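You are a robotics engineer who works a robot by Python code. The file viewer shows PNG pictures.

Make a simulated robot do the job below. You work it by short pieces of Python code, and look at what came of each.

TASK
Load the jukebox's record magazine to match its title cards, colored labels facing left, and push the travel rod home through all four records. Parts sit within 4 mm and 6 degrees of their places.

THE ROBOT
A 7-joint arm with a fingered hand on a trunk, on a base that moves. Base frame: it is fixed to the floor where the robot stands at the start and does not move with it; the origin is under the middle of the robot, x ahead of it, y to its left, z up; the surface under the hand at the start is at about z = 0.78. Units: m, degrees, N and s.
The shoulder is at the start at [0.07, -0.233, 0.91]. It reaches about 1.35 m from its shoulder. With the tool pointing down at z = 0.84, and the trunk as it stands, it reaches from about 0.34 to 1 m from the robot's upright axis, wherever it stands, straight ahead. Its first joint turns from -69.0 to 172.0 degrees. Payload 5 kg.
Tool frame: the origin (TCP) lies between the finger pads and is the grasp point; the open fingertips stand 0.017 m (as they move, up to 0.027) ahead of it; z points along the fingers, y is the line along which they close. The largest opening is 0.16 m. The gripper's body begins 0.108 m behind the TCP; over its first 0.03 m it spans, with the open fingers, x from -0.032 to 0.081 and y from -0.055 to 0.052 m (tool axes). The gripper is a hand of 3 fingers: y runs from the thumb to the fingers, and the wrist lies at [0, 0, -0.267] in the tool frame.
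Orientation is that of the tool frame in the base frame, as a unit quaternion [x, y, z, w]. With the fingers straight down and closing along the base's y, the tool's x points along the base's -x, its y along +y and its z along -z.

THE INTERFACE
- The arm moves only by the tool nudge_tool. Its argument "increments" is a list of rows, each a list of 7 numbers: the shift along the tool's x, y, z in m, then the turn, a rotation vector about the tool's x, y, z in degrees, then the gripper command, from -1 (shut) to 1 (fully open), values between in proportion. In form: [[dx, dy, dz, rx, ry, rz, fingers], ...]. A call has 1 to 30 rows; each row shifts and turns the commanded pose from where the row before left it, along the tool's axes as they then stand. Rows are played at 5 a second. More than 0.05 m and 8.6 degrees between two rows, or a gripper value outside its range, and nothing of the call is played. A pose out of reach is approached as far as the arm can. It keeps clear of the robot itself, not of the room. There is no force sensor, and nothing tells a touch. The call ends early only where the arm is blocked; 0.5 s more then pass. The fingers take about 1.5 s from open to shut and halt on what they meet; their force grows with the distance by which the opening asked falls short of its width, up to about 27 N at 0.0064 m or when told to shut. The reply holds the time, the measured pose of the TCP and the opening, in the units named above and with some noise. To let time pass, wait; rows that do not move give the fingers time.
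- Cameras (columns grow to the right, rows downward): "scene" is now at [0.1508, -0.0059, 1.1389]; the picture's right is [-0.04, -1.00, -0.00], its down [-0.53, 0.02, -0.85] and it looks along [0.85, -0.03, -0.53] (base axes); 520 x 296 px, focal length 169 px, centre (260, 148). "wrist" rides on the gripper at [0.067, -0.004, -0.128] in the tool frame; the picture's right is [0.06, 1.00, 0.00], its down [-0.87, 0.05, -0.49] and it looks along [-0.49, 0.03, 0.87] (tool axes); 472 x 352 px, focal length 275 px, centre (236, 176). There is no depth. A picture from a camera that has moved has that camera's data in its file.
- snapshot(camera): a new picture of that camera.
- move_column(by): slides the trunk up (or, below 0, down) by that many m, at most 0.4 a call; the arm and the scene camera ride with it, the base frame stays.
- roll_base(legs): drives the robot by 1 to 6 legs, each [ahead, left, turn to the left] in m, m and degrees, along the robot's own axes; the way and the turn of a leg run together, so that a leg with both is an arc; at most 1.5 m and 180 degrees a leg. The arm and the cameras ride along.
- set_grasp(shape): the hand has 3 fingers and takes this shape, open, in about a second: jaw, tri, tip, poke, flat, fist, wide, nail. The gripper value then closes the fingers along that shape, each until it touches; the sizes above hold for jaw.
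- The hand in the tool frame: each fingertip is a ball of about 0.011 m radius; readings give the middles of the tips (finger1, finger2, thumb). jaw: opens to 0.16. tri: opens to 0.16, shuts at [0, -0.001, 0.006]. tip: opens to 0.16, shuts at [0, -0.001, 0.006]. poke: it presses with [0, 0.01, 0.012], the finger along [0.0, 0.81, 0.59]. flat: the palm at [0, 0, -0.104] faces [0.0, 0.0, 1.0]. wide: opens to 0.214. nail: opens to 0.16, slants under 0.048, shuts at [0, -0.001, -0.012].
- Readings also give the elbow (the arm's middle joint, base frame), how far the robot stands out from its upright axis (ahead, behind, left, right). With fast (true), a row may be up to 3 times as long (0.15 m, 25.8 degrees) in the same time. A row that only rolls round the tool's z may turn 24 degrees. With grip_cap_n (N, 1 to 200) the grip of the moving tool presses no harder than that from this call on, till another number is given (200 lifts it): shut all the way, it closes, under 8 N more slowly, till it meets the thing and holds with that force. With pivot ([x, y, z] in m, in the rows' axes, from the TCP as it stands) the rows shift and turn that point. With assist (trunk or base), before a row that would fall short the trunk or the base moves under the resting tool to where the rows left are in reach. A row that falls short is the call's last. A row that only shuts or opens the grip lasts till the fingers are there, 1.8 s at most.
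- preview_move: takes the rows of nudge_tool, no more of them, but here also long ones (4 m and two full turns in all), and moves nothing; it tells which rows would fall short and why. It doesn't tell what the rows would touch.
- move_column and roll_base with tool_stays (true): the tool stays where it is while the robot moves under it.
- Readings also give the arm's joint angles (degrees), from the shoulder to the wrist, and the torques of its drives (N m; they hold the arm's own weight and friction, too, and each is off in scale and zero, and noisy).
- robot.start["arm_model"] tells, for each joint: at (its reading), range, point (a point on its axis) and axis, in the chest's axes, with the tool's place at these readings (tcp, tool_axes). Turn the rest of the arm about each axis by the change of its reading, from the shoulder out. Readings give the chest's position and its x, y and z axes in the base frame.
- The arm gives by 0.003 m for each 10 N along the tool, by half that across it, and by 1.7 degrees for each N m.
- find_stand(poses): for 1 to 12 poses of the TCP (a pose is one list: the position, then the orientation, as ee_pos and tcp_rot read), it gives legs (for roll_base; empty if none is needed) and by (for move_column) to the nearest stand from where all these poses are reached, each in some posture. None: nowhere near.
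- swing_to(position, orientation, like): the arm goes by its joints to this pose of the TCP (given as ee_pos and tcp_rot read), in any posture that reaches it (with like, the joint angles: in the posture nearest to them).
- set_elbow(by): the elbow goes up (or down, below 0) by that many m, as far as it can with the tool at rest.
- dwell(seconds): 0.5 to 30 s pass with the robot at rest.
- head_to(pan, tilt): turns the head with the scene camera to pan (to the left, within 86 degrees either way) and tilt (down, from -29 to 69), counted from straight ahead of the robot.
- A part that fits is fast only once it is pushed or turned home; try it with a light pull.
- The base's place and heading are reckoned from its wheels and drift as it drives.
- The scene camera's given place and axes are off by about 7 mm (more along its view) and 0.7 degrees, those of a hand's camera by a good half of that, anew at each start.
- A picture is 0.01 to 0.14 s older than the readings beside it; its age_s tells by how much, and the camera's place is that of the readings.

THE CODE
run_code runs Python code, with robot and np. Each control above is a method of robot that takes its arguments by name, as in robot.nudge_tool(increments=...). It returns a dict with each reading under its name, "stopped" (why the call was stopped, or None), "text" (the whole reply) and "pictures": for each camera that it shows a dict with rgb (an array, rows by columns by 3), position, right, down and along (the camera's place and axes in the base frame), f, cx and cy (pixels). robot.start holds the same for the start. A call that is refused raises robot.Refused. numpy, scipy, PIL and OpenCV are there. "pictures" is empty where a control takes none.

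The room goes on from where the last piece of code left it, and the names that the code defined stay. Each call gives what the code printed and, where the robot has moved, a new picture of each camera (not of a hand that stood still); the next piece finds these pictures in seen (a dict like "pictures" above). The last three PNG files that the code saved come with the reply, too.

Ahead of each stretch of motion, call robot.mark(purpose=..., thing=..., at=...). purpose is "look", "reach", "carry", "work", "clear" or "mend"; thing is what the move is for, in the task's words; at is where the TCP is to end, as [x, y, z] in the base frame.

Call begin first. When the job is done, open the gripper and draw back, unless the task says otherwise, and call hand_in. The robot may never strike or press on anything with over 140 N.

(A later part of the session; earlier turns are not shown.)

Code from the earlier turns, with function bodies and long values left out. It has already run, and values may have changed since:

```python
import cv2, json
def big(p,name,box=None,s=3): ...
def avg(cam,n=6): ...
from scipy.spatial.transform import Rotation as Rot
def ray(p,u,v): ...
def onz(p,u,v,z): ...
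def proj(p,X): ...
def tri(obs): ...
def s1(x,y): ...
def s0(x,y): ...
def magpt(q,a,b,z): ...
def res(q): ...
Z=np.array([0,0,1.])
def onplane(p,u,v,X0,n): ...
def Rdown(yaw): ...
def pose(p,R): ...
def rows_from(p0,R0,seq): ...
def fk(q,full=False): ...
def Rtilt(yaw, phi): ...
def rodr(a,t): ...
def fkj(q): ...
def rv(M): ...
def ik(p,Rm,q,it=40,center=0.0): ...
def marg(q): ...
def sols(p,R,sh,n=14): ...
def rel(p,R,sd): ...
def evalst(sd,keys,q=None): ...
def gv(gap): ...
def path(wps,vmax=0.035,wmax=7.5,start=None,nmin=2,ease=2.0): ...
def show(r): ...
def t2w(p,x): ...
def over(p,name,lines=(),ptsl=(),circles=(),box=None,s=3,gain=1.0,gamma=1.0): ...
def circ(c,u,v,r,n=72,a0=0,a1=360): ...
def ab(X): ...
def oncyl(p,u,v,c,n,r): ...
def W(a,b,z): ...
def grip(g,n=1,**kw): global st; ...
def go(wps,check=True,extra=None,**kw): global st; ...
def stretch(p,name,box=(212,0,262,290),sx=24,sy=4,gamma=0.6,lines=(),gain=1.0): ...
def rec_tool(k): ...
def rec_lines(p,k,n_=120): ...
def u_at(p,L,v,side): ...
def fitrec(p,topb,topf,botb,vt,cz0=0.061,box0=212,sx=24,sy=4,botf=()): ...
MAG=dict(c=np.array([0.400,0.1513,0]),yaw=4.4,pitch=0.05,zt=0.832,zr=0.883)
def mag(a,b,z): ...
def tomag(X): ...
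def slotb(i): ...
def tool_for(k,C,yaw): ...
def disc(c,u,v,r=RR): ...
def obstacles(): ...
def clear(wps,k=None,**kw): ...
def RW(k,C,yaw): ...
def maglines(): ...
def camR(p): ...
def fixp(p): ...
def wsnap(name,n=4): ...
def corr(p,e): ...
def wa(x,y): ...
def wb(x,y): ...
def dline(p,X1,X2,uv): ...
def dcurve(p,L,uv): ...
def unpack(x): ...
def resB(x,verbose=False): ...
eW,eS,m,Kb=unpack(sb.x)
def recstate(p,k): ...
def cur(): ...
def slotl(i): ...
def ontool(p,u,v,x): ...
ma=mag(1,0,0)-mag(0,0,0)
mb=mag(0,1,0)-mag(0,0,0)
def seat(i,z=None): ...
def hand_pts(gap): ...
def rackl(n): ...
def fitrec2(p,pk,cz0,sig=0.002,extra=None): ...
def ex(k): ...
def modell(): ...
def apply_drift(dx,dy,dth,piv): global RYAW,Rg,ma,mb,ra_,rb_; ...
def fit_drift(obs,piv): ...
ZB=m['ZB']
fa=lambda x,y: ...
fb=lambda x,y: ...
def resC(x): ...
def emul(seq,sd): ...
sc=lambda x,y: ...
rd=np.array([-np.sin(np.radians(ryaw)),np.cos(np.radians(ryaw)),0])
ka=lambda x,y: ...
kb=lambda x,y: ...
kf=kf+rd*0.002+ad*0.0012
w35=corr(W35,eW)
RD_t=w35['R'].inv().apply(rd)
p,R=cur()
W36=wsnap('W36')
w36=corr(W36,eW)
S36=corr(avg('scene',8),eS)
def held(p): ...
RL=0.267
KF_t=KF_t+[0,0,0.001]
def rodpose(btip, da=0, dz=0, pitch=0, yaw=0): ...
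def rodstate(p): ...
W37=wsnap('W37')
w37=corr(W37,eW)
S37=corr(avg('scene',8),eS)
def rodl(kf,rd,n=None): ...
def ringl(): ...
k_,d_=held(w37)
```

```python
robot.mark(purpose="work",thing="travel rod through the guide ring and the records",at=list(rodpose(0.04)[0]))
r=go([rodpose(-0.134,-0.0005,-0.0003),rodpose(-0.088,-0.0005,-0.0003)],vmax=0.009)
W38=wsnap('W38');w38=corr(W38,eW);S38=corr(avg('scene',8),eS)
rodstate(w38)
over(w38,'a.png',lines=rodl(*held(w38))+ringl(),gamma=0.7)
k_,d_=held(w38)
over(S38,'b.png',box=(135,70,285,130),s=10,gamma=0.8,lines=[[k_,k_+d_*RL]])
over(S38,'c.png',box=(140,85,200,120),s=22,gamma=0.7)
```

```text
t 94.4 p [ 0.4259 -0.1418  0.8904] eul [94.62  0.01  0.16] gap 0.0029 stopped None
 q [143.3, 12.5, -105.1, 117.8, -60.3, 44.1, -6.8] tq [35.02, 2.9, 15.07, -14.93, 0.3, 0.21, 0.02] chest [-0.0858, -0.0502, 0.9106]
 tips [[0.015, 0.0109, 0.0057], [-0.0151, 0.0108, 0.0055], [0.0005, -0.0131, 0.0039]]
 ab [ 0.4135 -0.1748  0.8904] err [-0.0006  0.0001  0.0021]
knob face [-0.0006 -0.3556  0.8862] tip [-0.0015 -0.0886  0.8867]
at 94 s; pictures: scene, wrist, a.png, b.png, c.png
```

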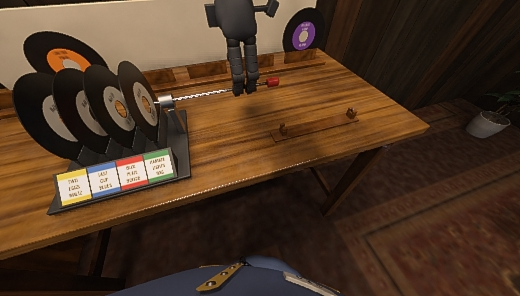

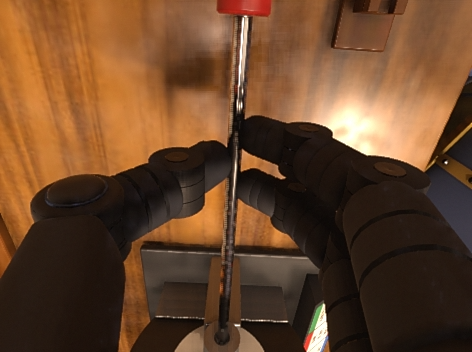

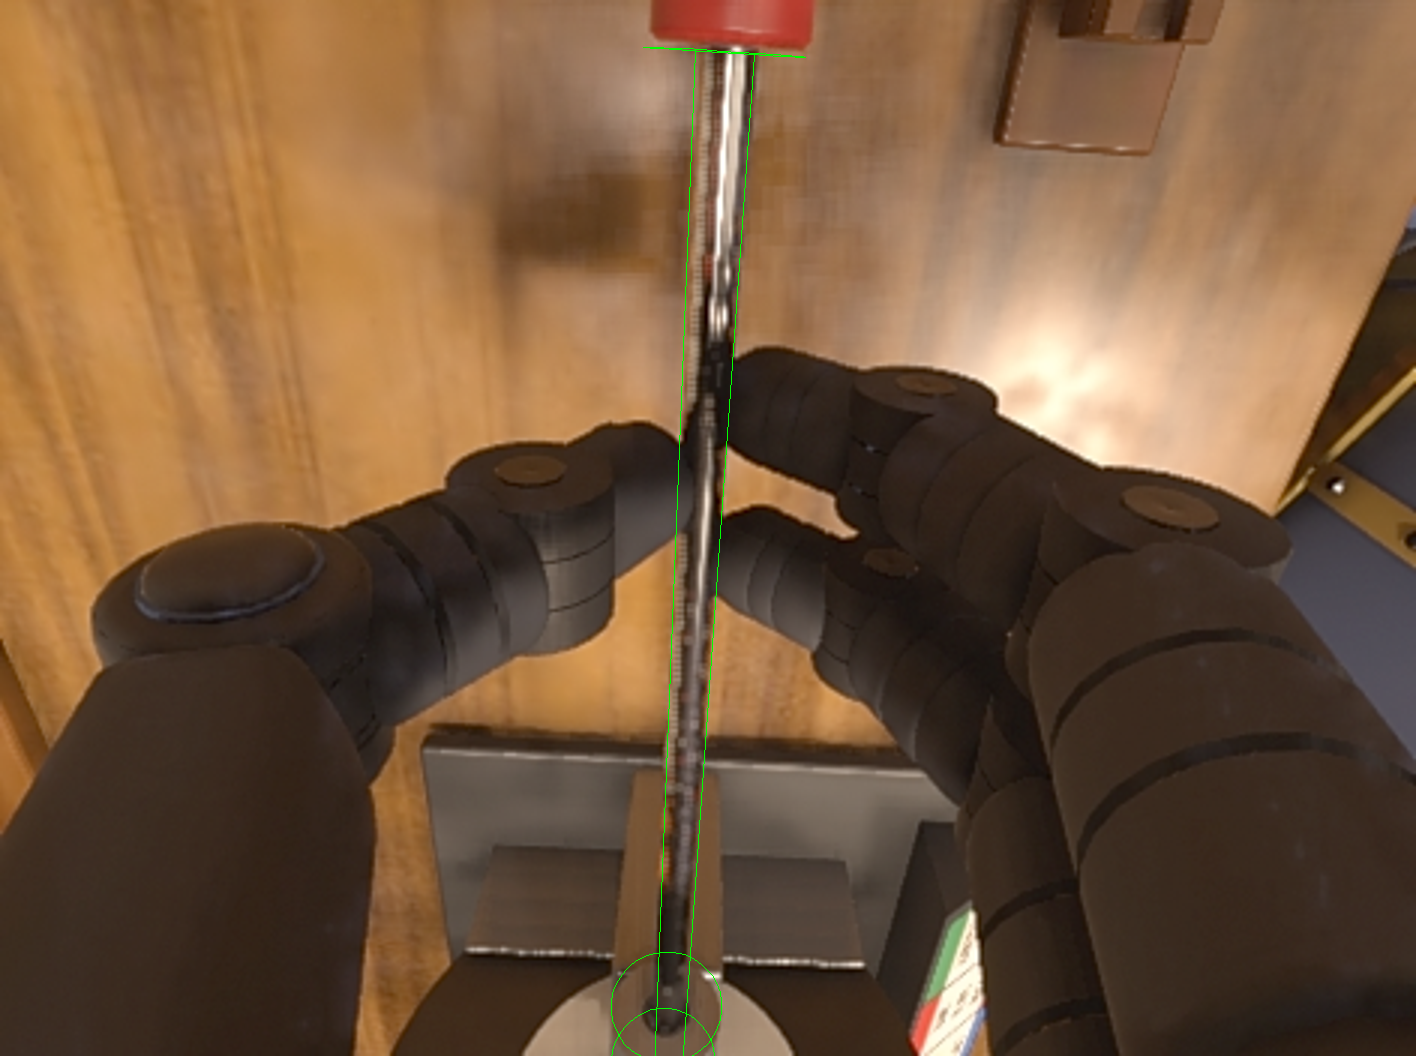

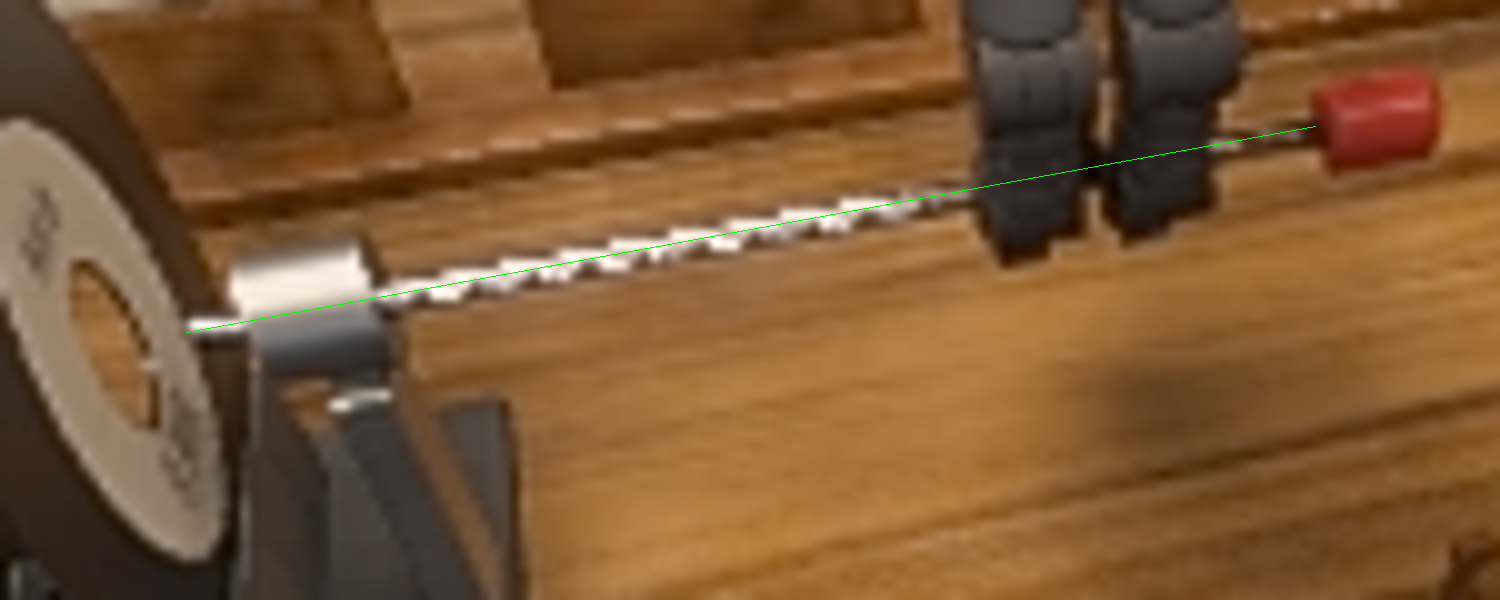

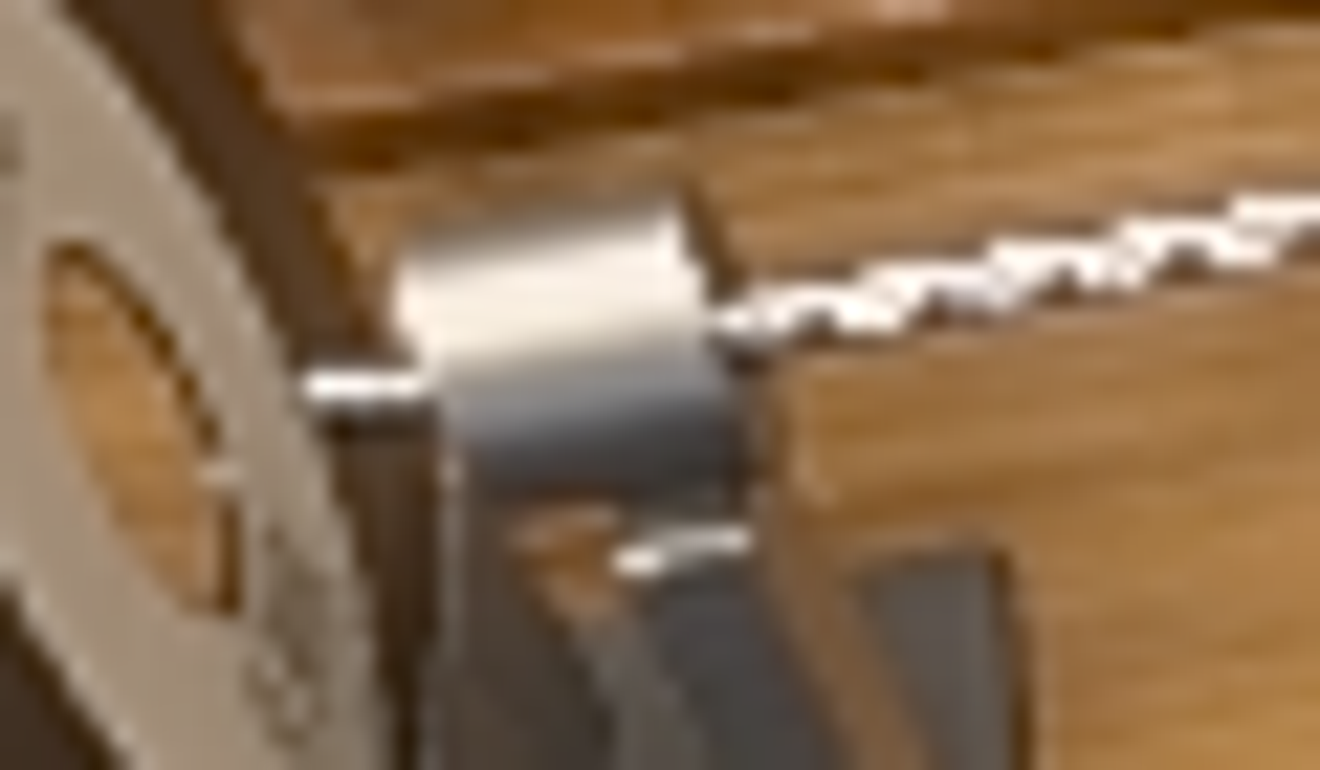

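```python
r=go([rodpose(0.035,-0.0005,0.0002)],vmax=0.014)
W39=wsnap('W39');w39=corr(W39,eW);S39=corr(avg('scene',8),eS)
rodstate(w39)
over(w39,'a.png',lines=rodl(*held(w39))[2:]+ringl(),gamma=0.7)
k_,d_=held(w39)
over(S39,'b.png',box=(10,50,250,170),s=6,gamma=0.7,ptsl=[k_,k_+d_*RL])
```

```text
t 97.2 p [ 0.4157 -0.0193  0.8885] eul [94.62  0.01  0.32] gap 0.0027 stopped None
 q [142.6, 2.4, -98.7, 113.4, -58.5, 44.7, 2.9] tq [32.11, 8.85, 14.88, -14.23, 0.39, 0.03, 0.18] chest [-0.0861, -0.0494, 0.9111]
 tips [[0.0148, 0.0116, 0.0061], [-0.0151, 0.0108, 0.0055], [0.0005, -0.0131, 0.0039]]
 ab [ 0.4129 -0.0519  0.8885] err [-0.0011 -0.0001 -0.0003]
knob face [-0.0001 -0.2327  0.8851] tip [-0.0008  0.0343  0.8859]
at 97 s; pictures: scene, wrist, a.png, b.png
```

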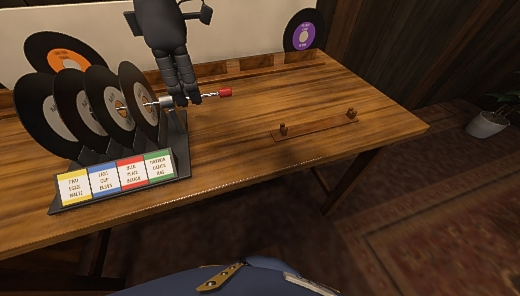

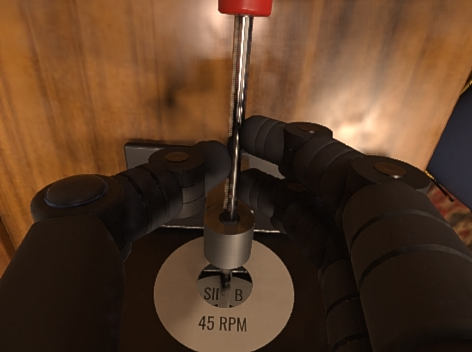

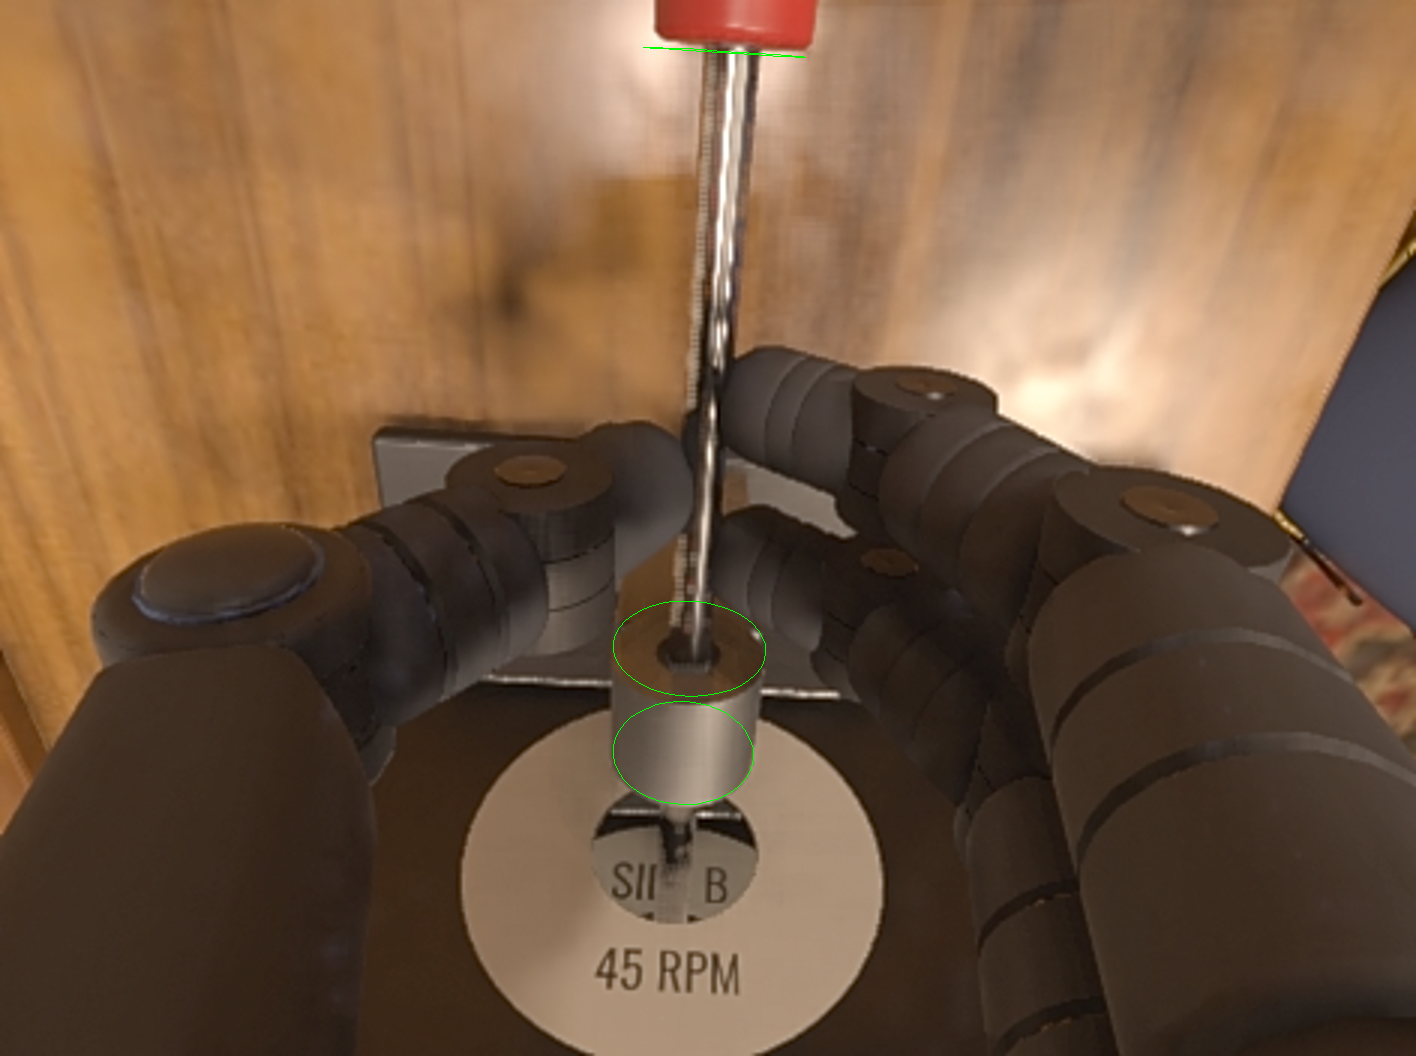

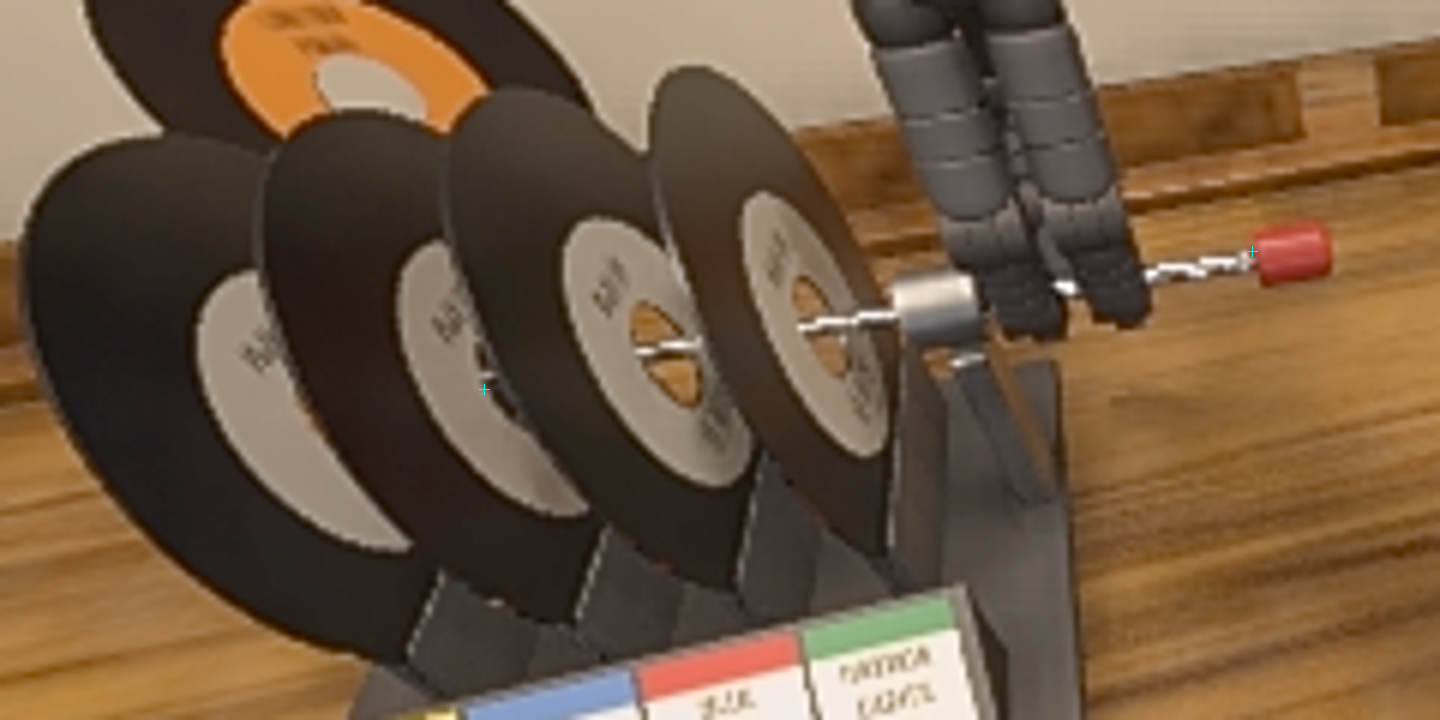

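```python
Rq=Rdown(90+MAG['yaw'])
FB=np.array([-0.015,0.011,0.006])   # front fingertip in the tool frame, hand shut
def pokepose(bface,da=0,dz=0):
    return mag(da,bface-0.030-0.010,MAG['zr']+dz)-Rq.apply(FB),Rq,-1
robot.mark(purpose="clear",thing="travel rod's shaft",at=list(mag(0,-0.297,0.889)))
r=grip(gv(0.038))
W40=wsnap('W40');w40=corr(W40,eW);S40=corr(avg('scene',8),eS)
over(w40,'a.png',lines=rodl(*held(w39))+ringl(),gamma=0.7)
over(S40,'b.png',box=(70,70,250,140),s=8,gamma=0.7)
over(S39,'c.png',box=(70,70,250,140),s=8,gamma=0.7)
```

```text
t 98.6 p [ 0.4156 -0.0193  0.8885] eul [94.62  0.01  0.16] gap 0.038 stopped None
 q [142.6, 2.4, -98.7, 113.4, -58.5, 44.7, 2.9] tq [33.21, 9.45, 14.05, -13.59, 0.44, 0.0, 0.2] chest [-0.0862, -0.0494, 0.9111]
 tips [[0.0149, 0.0294, 0.006], [-0.0151, 0.0294, 0.0071], [0.0004, -0.0312, 0.0053]]
at 99 s; pictures: scene, wrist, a.png, b.png, c.png
```

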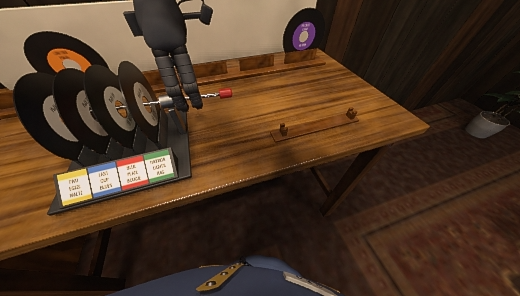

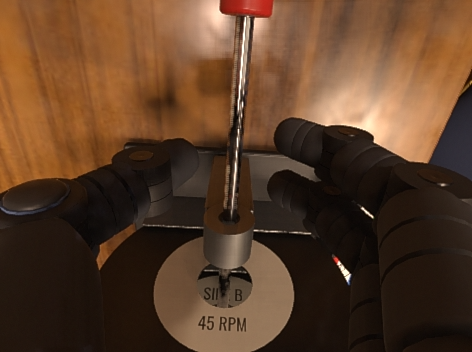

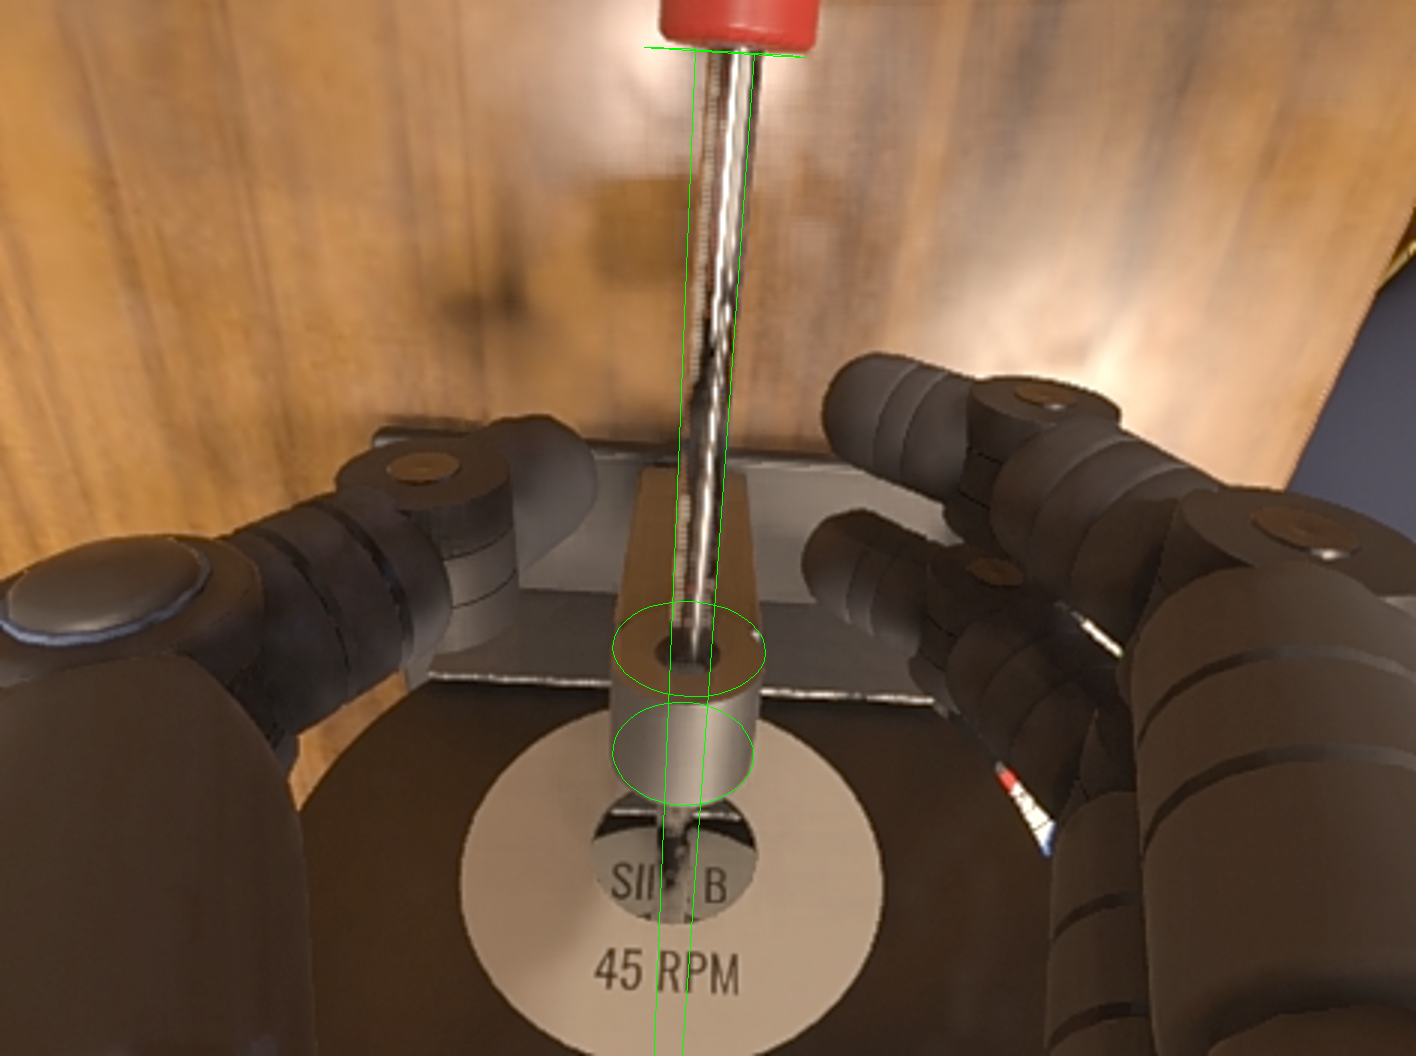

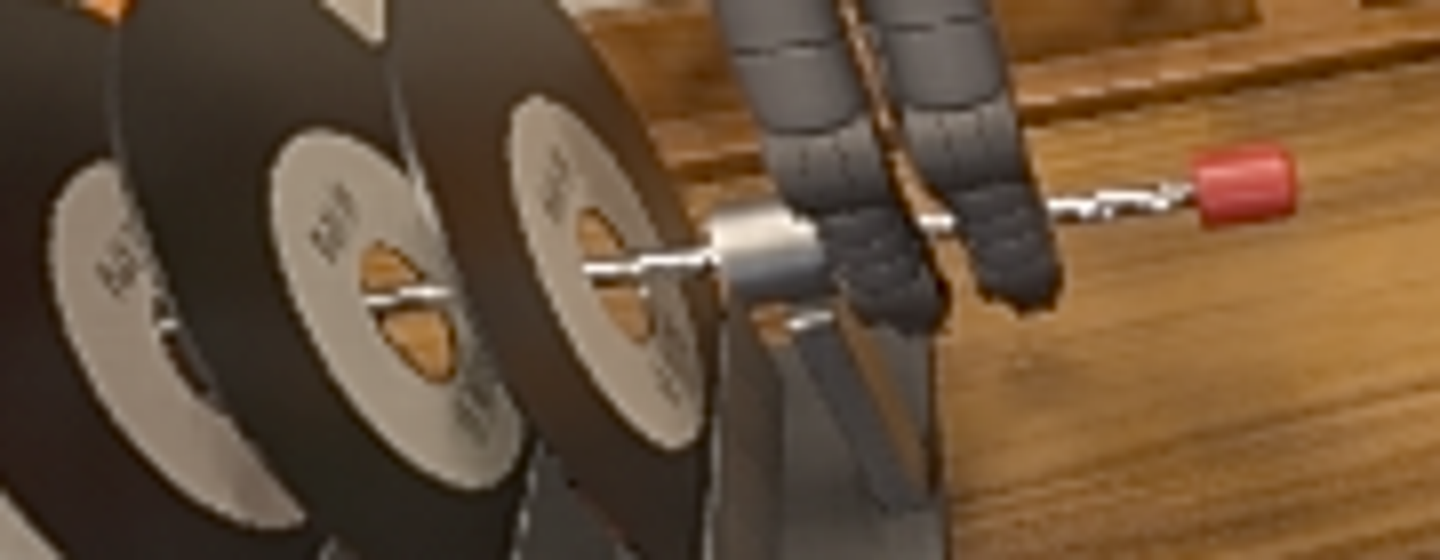

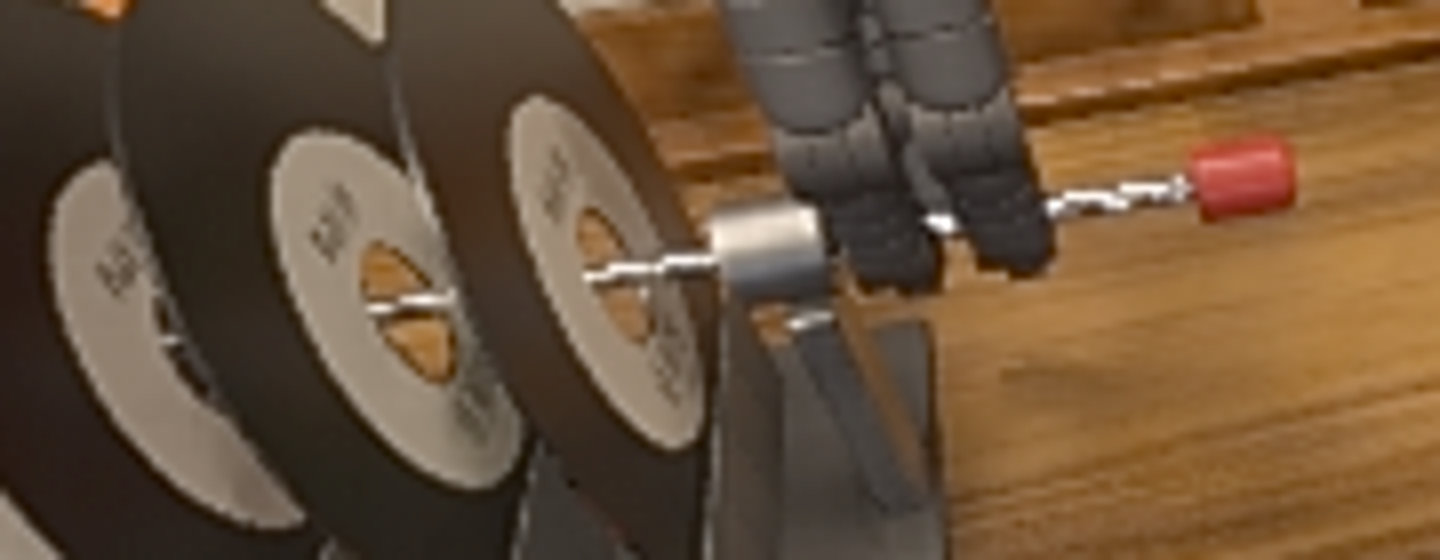

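```python
robot.mark(purpose="reach",thing="travel rod's knob, to push it home",at=list(pokepose(-0.243)[0]))
r=go([(mag(0,-0.294,0.890),Rq,gv(0.038)),pokepose(-0.243,-0.0005,-0.001)],vmax=0.022)
W41=wsnap('W41');w41=corr(W41,eW);S41=corr(avg('scene',8),eS)
print('front tip',tomag(t2w(w41,W41['tips'][1])))
over(w41,'a.png',lines=rodl(mag(0,-0.2327,MAG['zr']),mb)[2:]+ringl(),gamma=0.7,circles=[(t2w(w41,W41['tips'][1]),0.01)])
over(S41,'b.png',box=(100,60,280,130),s=8,gamma=0.7)
```

```text
t 100.9 p [ 0.4369 -0.1517  0.8897] eul [94.14  0.31 -0.34] gap 0.0167 stopped None
 q [143.3, 12.0, -106.4, 116.3, -60.8, 44.5, -8.4] tq [35.74, 3.73, 14.45, -14.12, 0.23, -0.16, 0.18] chest [-0.0851, -0.0493, 0.9103]
 tips [[0.0153, 0.0194, 0.0057], [-0.0152, 0.0167, 0.0069], [0.0004, -0.0211, 0.0052]]
 ab [ 0.4237 -0.1855  0.8897] err [-0.0024 -0.0015 -0.0004]
front tip [-0.0079 -0.2823  0.8838]
at 101 s; pictures: scene, wrist, a.png, b.png
```

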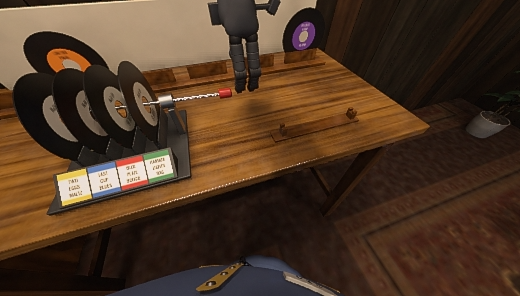

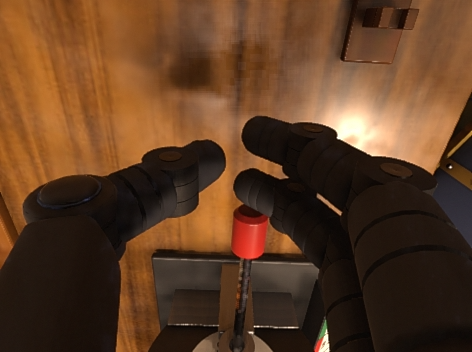

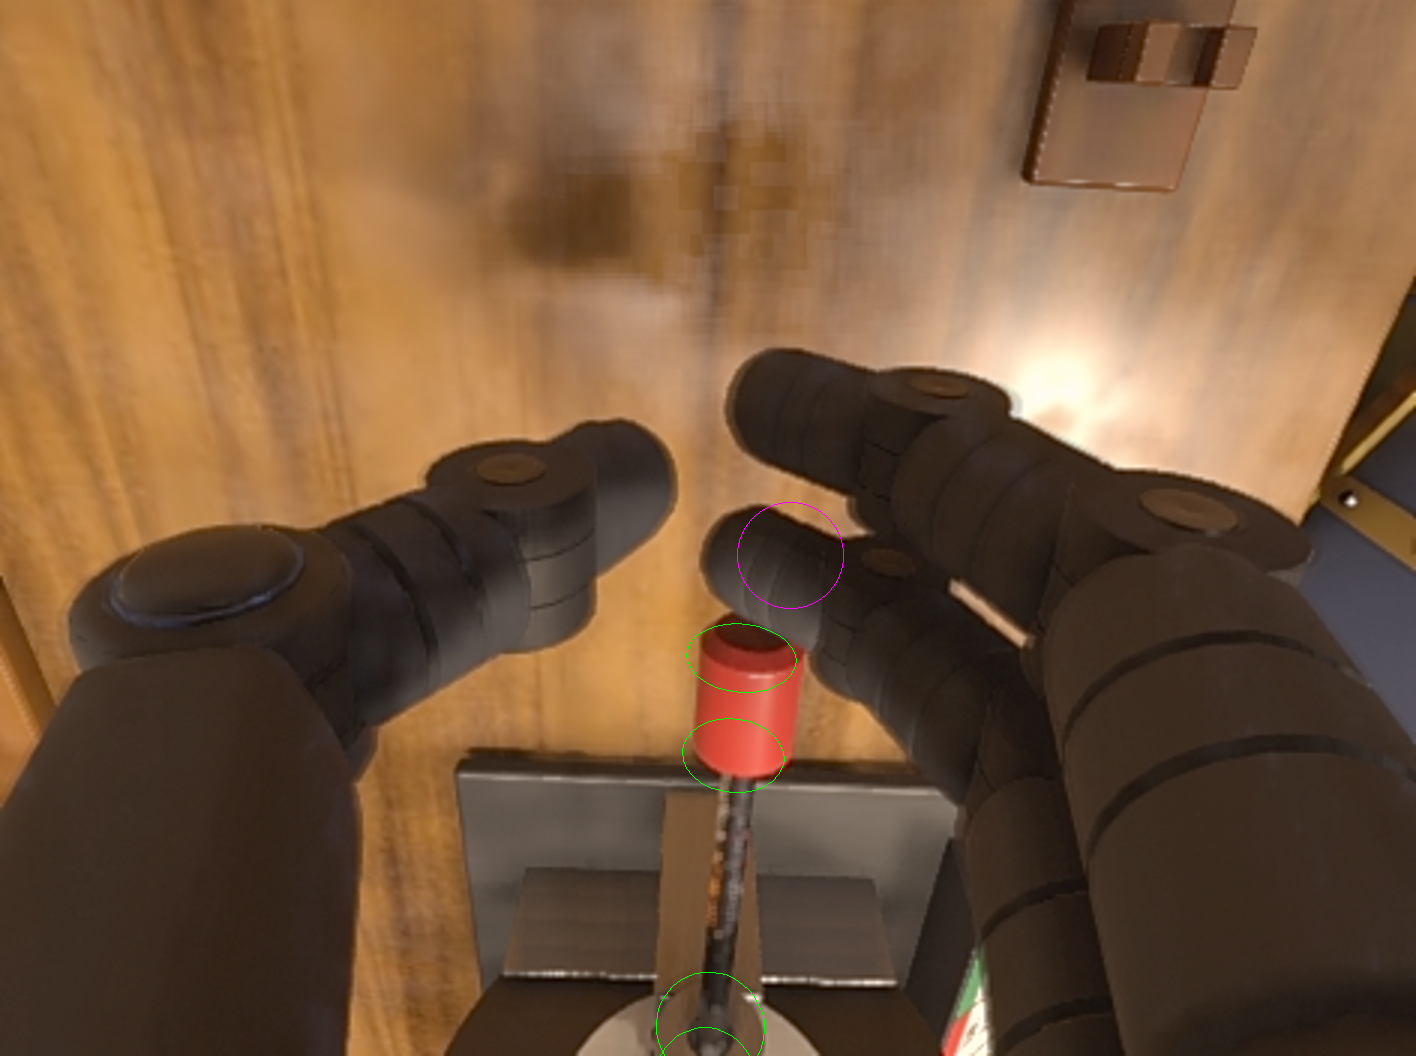

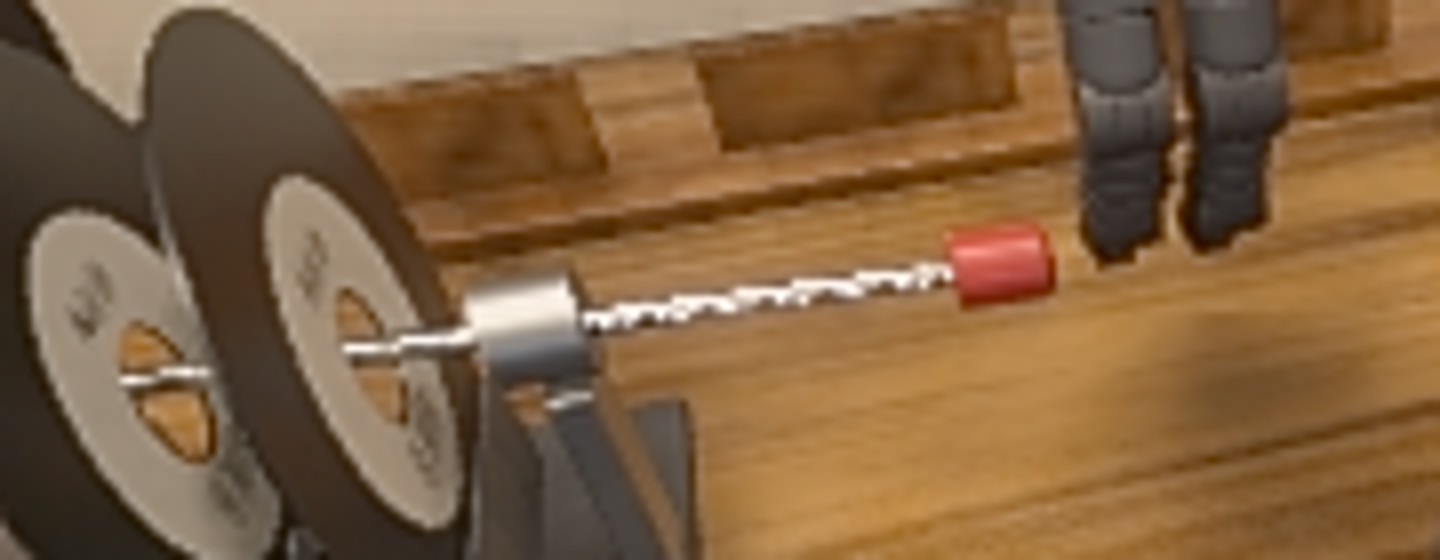

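```python
robot.mark(purpose="work",thing="travel rod, pushed home by its knob",at=list(pokepose(-0.1315)[0]))
FB=np.array([-0.015,0.010,0.006])
r=go([pokepose(-0.232,-0.0015,-0.002),pokepose(-0.172,-0.001,-0.001)],vmax=0.011)
W42=wsnap('W42');w42=corr(W42,eW);S42=corr(avg('scene',8),eS)
print('front tip',tomag(t2w(w42,W42['tips'][1])))
over(w42,'a.png',lines=rodl(mag(0,-0.172,MAG['zr']),mb)+ringl(),gamma=0.7,circles=[(t2w(w42,W42['tips'][1]),0.01)],box=(140,120,340,352),s=5)
over(S42,'b.png',box=(50,70,230,140),s=8,gamma=0.7,ptsl=[mag(0,b,MAG['zr']) for b in(0.025,-0.022,-0.073,-0.1175,-0.187)])
```

```text
t 103.6 p [ 0.4325 -0.0793  0.8885] eul [94.78 -0.32  0.18] gap 0.0 stopped None
 q [142.7, 6.9, -102.3, 114.7, -59.5, 44.2, -2.6] tq [34.06, 6.32, 14.61, -13.81, 0.33, -0.11, 0.16] chest [-0.0854, -0.0499, 0.9101]
 tips [[0.0147, 0.0022, 0.0042], [-0.0147, 0.0024, 0.0039], [-0.0003, -0.006, 0.0025]]
 ab [ 0.4249 -0.113   0.8885] err [ 0.0003  0.0003 -0.0016]
front tip [ 0.0083 -0.2119  0.8838]
at 104 s; pictures: scene, wrist, a.png, b.png
```

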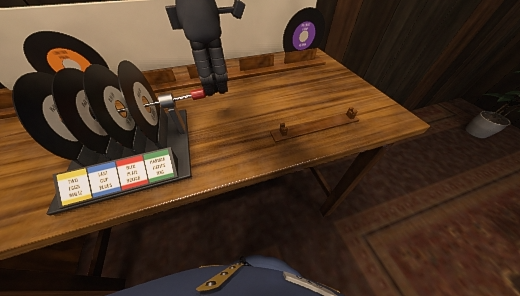

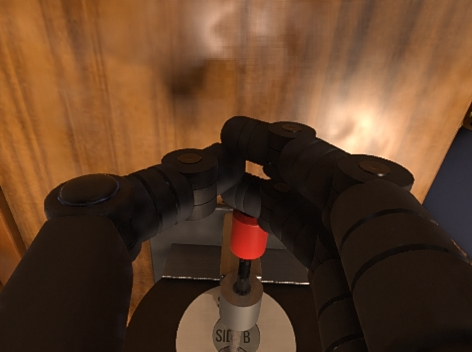

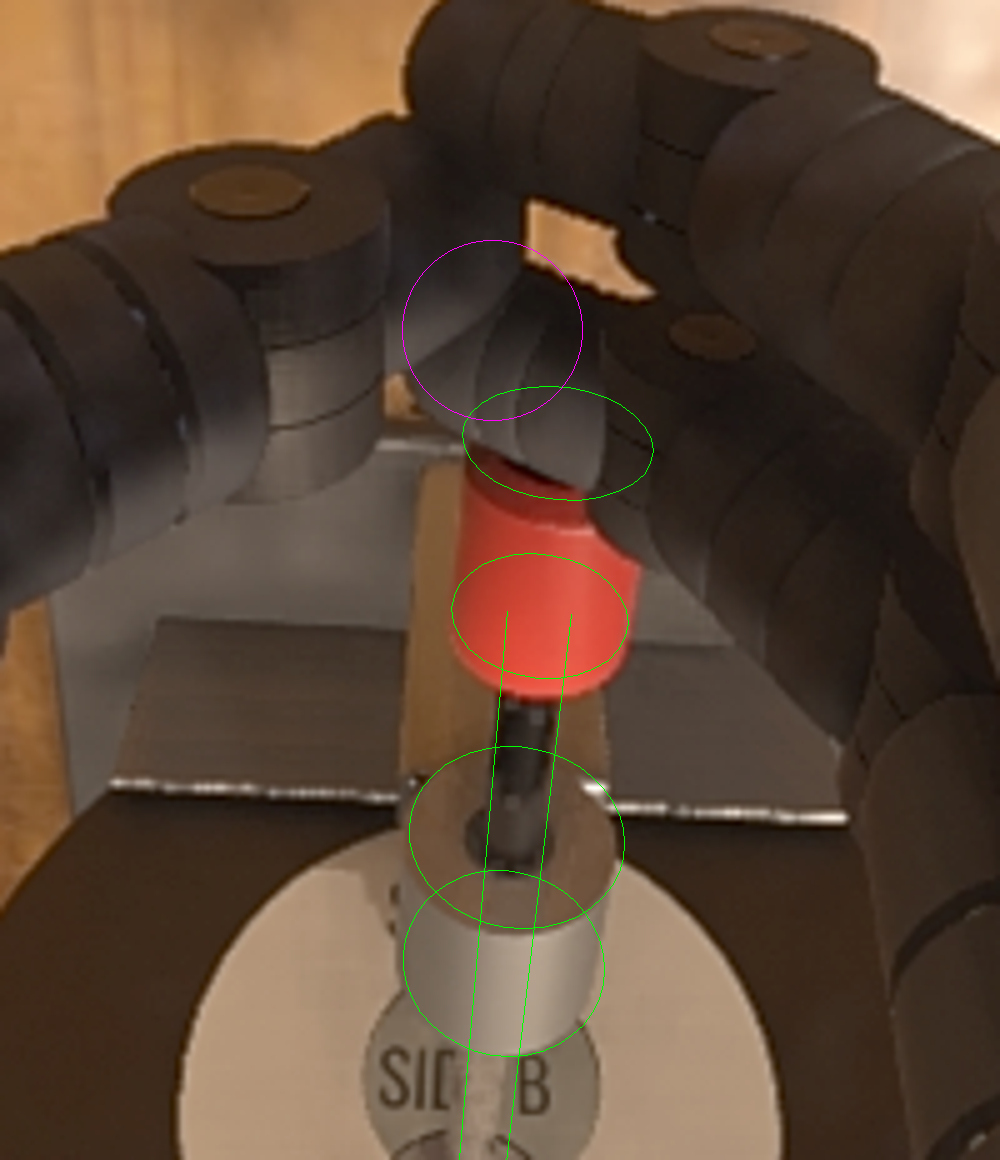

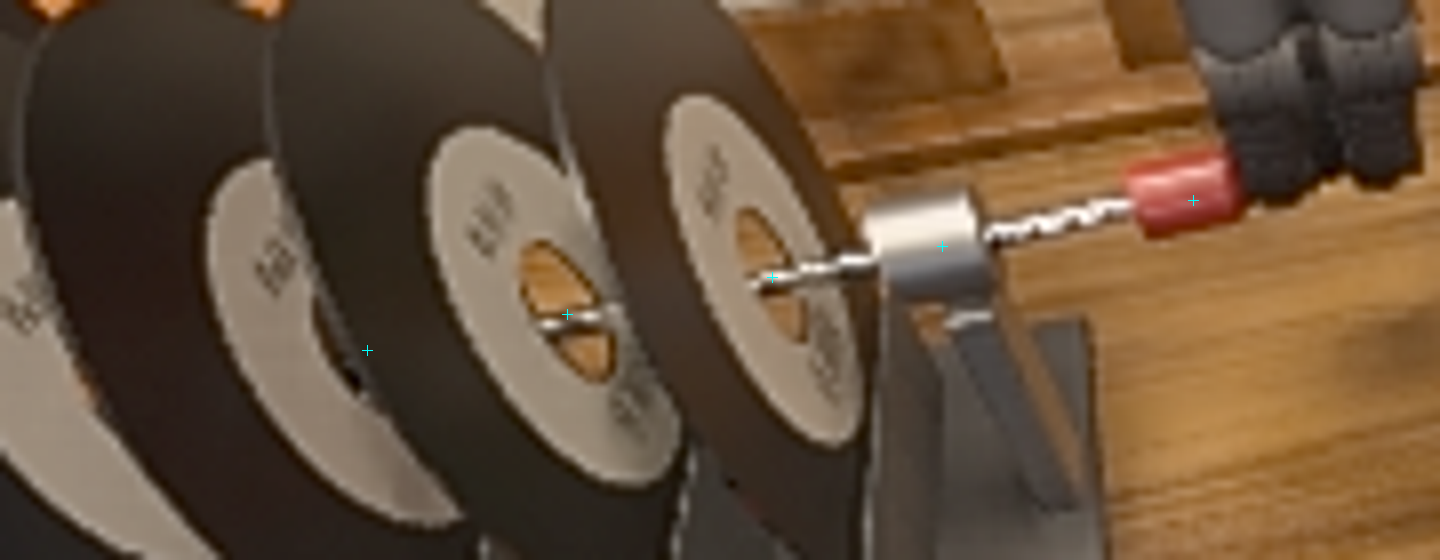

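```python
p,R=cur()
r=go([(p+mb*0.0175-ma*0.002+Z*0.001,R,-1)],vmax=0.006,ease=1.0)
W43=wsnap('W43');w43=corr(W43,eW);S43=corr(avg('scene',8),eS)
print('front tip',tomag(t2w(w43,W43['tips'][1])))
over(w43,'a.png',lines=rodl(mag(0,-0.152,MAG['zr']),mb)[2:]+ringl(),gamma=0.7,box=(140,120,340,352),s=5)
over(S43,'b.png',box=(50,70,230,140),s=8,gamma=0.7,ptsl=[mag(0,b,MAG['zr']) for b in(0.025,-0.022,-0.073,-0.1175,-0.152)])
```

```text
t 104.8 p [ 0.4278 -0.0663  0.8899] eul [94.62 -0.16  0.01] gap 0.0 stopped None
 q [142.7, 5.7, -101.1, 114.3, -59.7, 44.4, -1.2] tq [34.6, 4.59, 22.18, -15.41, 4.18, 0.54, 0.17] chest [-0.0852, -0.0515, 0.91]
 tips [[0.0147, 0.0022, 0.0042], [-0.0147, 0.0024, 0.0039], [-0.0003, -0.006, 0.0025]]
 ab [ 0.4213 -0.0997  0.8899] err [-0.0027 -0.0045  0.0012]
front tip [ 0.0042 -0.1985  0.8873]
at 105 s; pictures: scene, wrist, a.png, b.png
```

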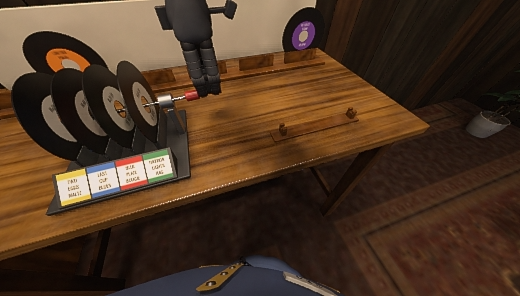

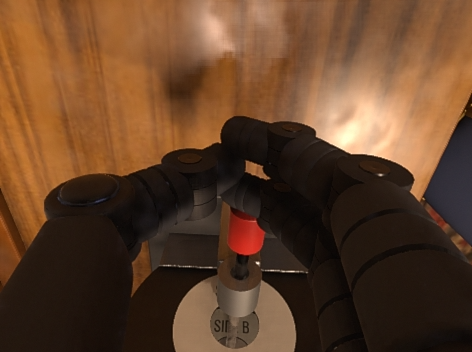

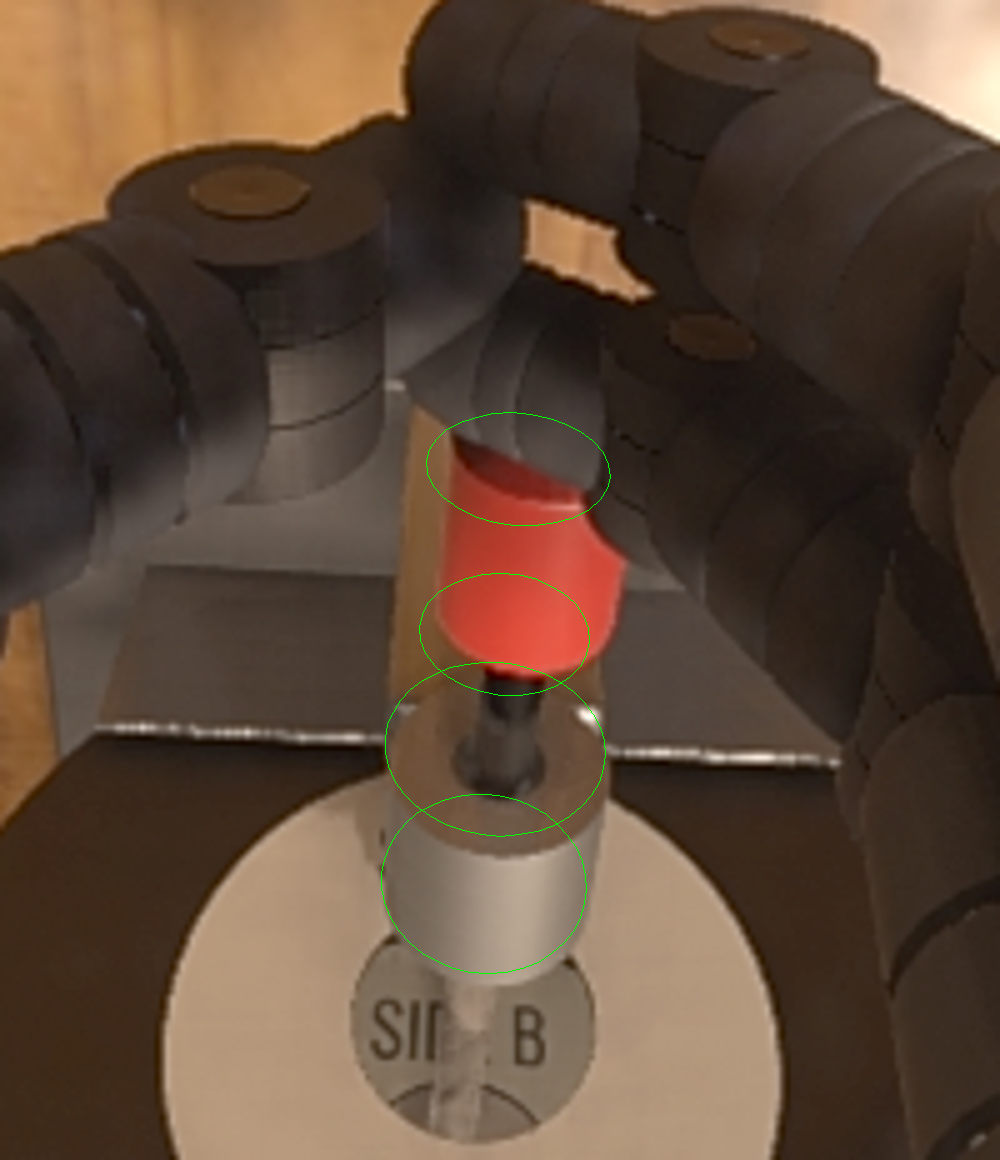

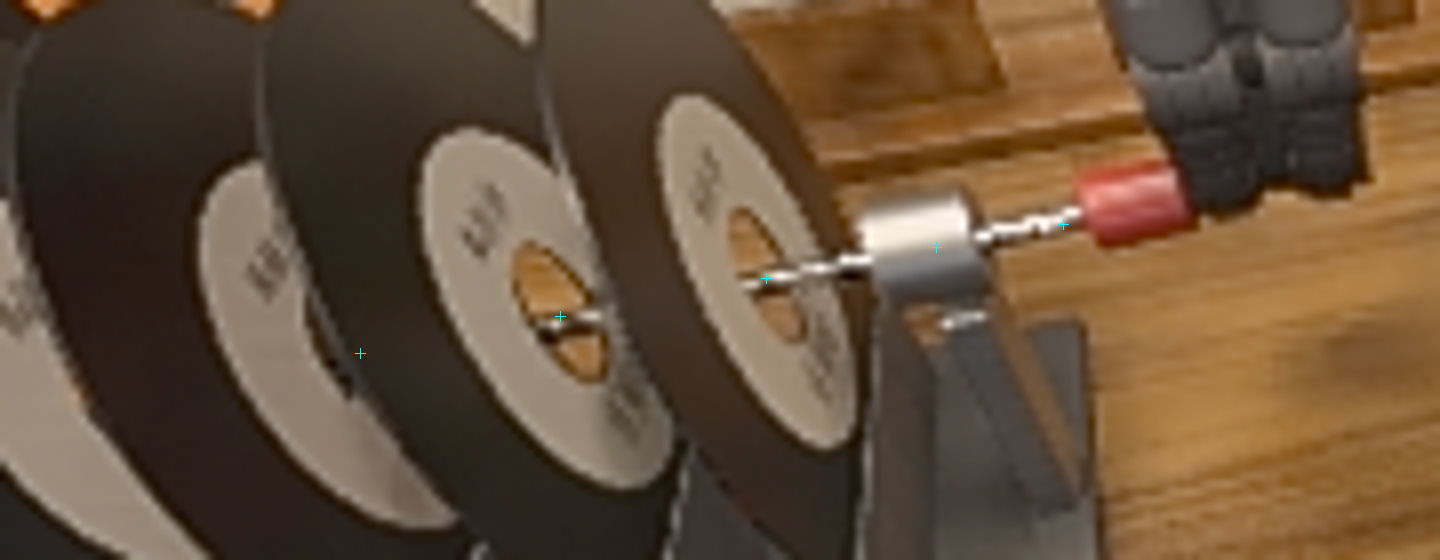

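```python
robot.mark(purpose="mend",thing="travel rod, stopped at the left socket's rim",at=list(mag(0,-0.174,0.890)))
p,R=cur()
r=go([(mag(0.008,-0.224,0.891),Rq,-1),(mag(0.0,-0.228,0.891),Rq,gv(0.04))],vmax=0.006,ease=1.0)
W44=wsnap('W44');w44=corr(W44,eW);S44=corr(avg('scene',8),eS)
over(w44,'a.png',lines=rodl(mag(0,-0.159,MAG['zr']),mb)[2:]+ringl(),gamma=0.7,box=(140,120,340,352),s=5)
over(S44,'b.png',box=(50,70,230,140),s=8,gamma=0.7,ptsl=[mag(0,b,MAG['zr']) for b in(0.025,-0.022,-0.073,-0.1175,-0.159)])
def shift(a,b,box):
    f=lambda p:cv2.cvtColor(p['rgb'],cv2.COLOR_RGB2GRAY).astype(np.float32)[box[1]:box[3],box[0]:box[2]]
    Wm=np.eye(2,3,dtype=np.float32);cv2.findTransformECC(f(a),f(b),Wm,cv2.MOTION_TRANSLATION,(3,100,1e-6),None,1);return Wm[:,2]
for nm,box in dict(cards=(50,148,180,215),rests=(265,108,365,145),edge=(200,140,330,200)).items():
    print(nm,shift(S42,S43,box),shift(S42,S44,box),shift(S37,S44,box))
```

```text
t 106.2 p [ 0.4212 -0.0768  0.8903] eul [94.78  0.09  0.24] gap 0.0382 stopped None
 q [143.0, 7.0, -101.8, 115.4, -59.0, 44.7, -1.5] tq [33.6, 6.6, 13.98, -14.46, 0.24, 0.17, 0.1] chest [-0.086, -0.0506, 0.9096]
 tips [[0.0151, 0.0295, 0.0058], [-0.0154, 0.0295, 0.0057], [0.0001, -0.0316, 0.0055]]
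 ab [ 0.4139 -0.1096  0.8903] err [-0.0021  0.0045 -0.0007]
cards [-0.6686  0.3282] [0.3526 0.1602] [0.5701 0.1277]
rests [-0.4772 -0.0101] [-0.0243  0.2181] [-0.1873 -0.946 ]
edge [-0.138   0.0456] [0.422  0.0993] [0.3469 0.2856]
at 106 s; pictures: scene, wrist, a.png, b.png
```

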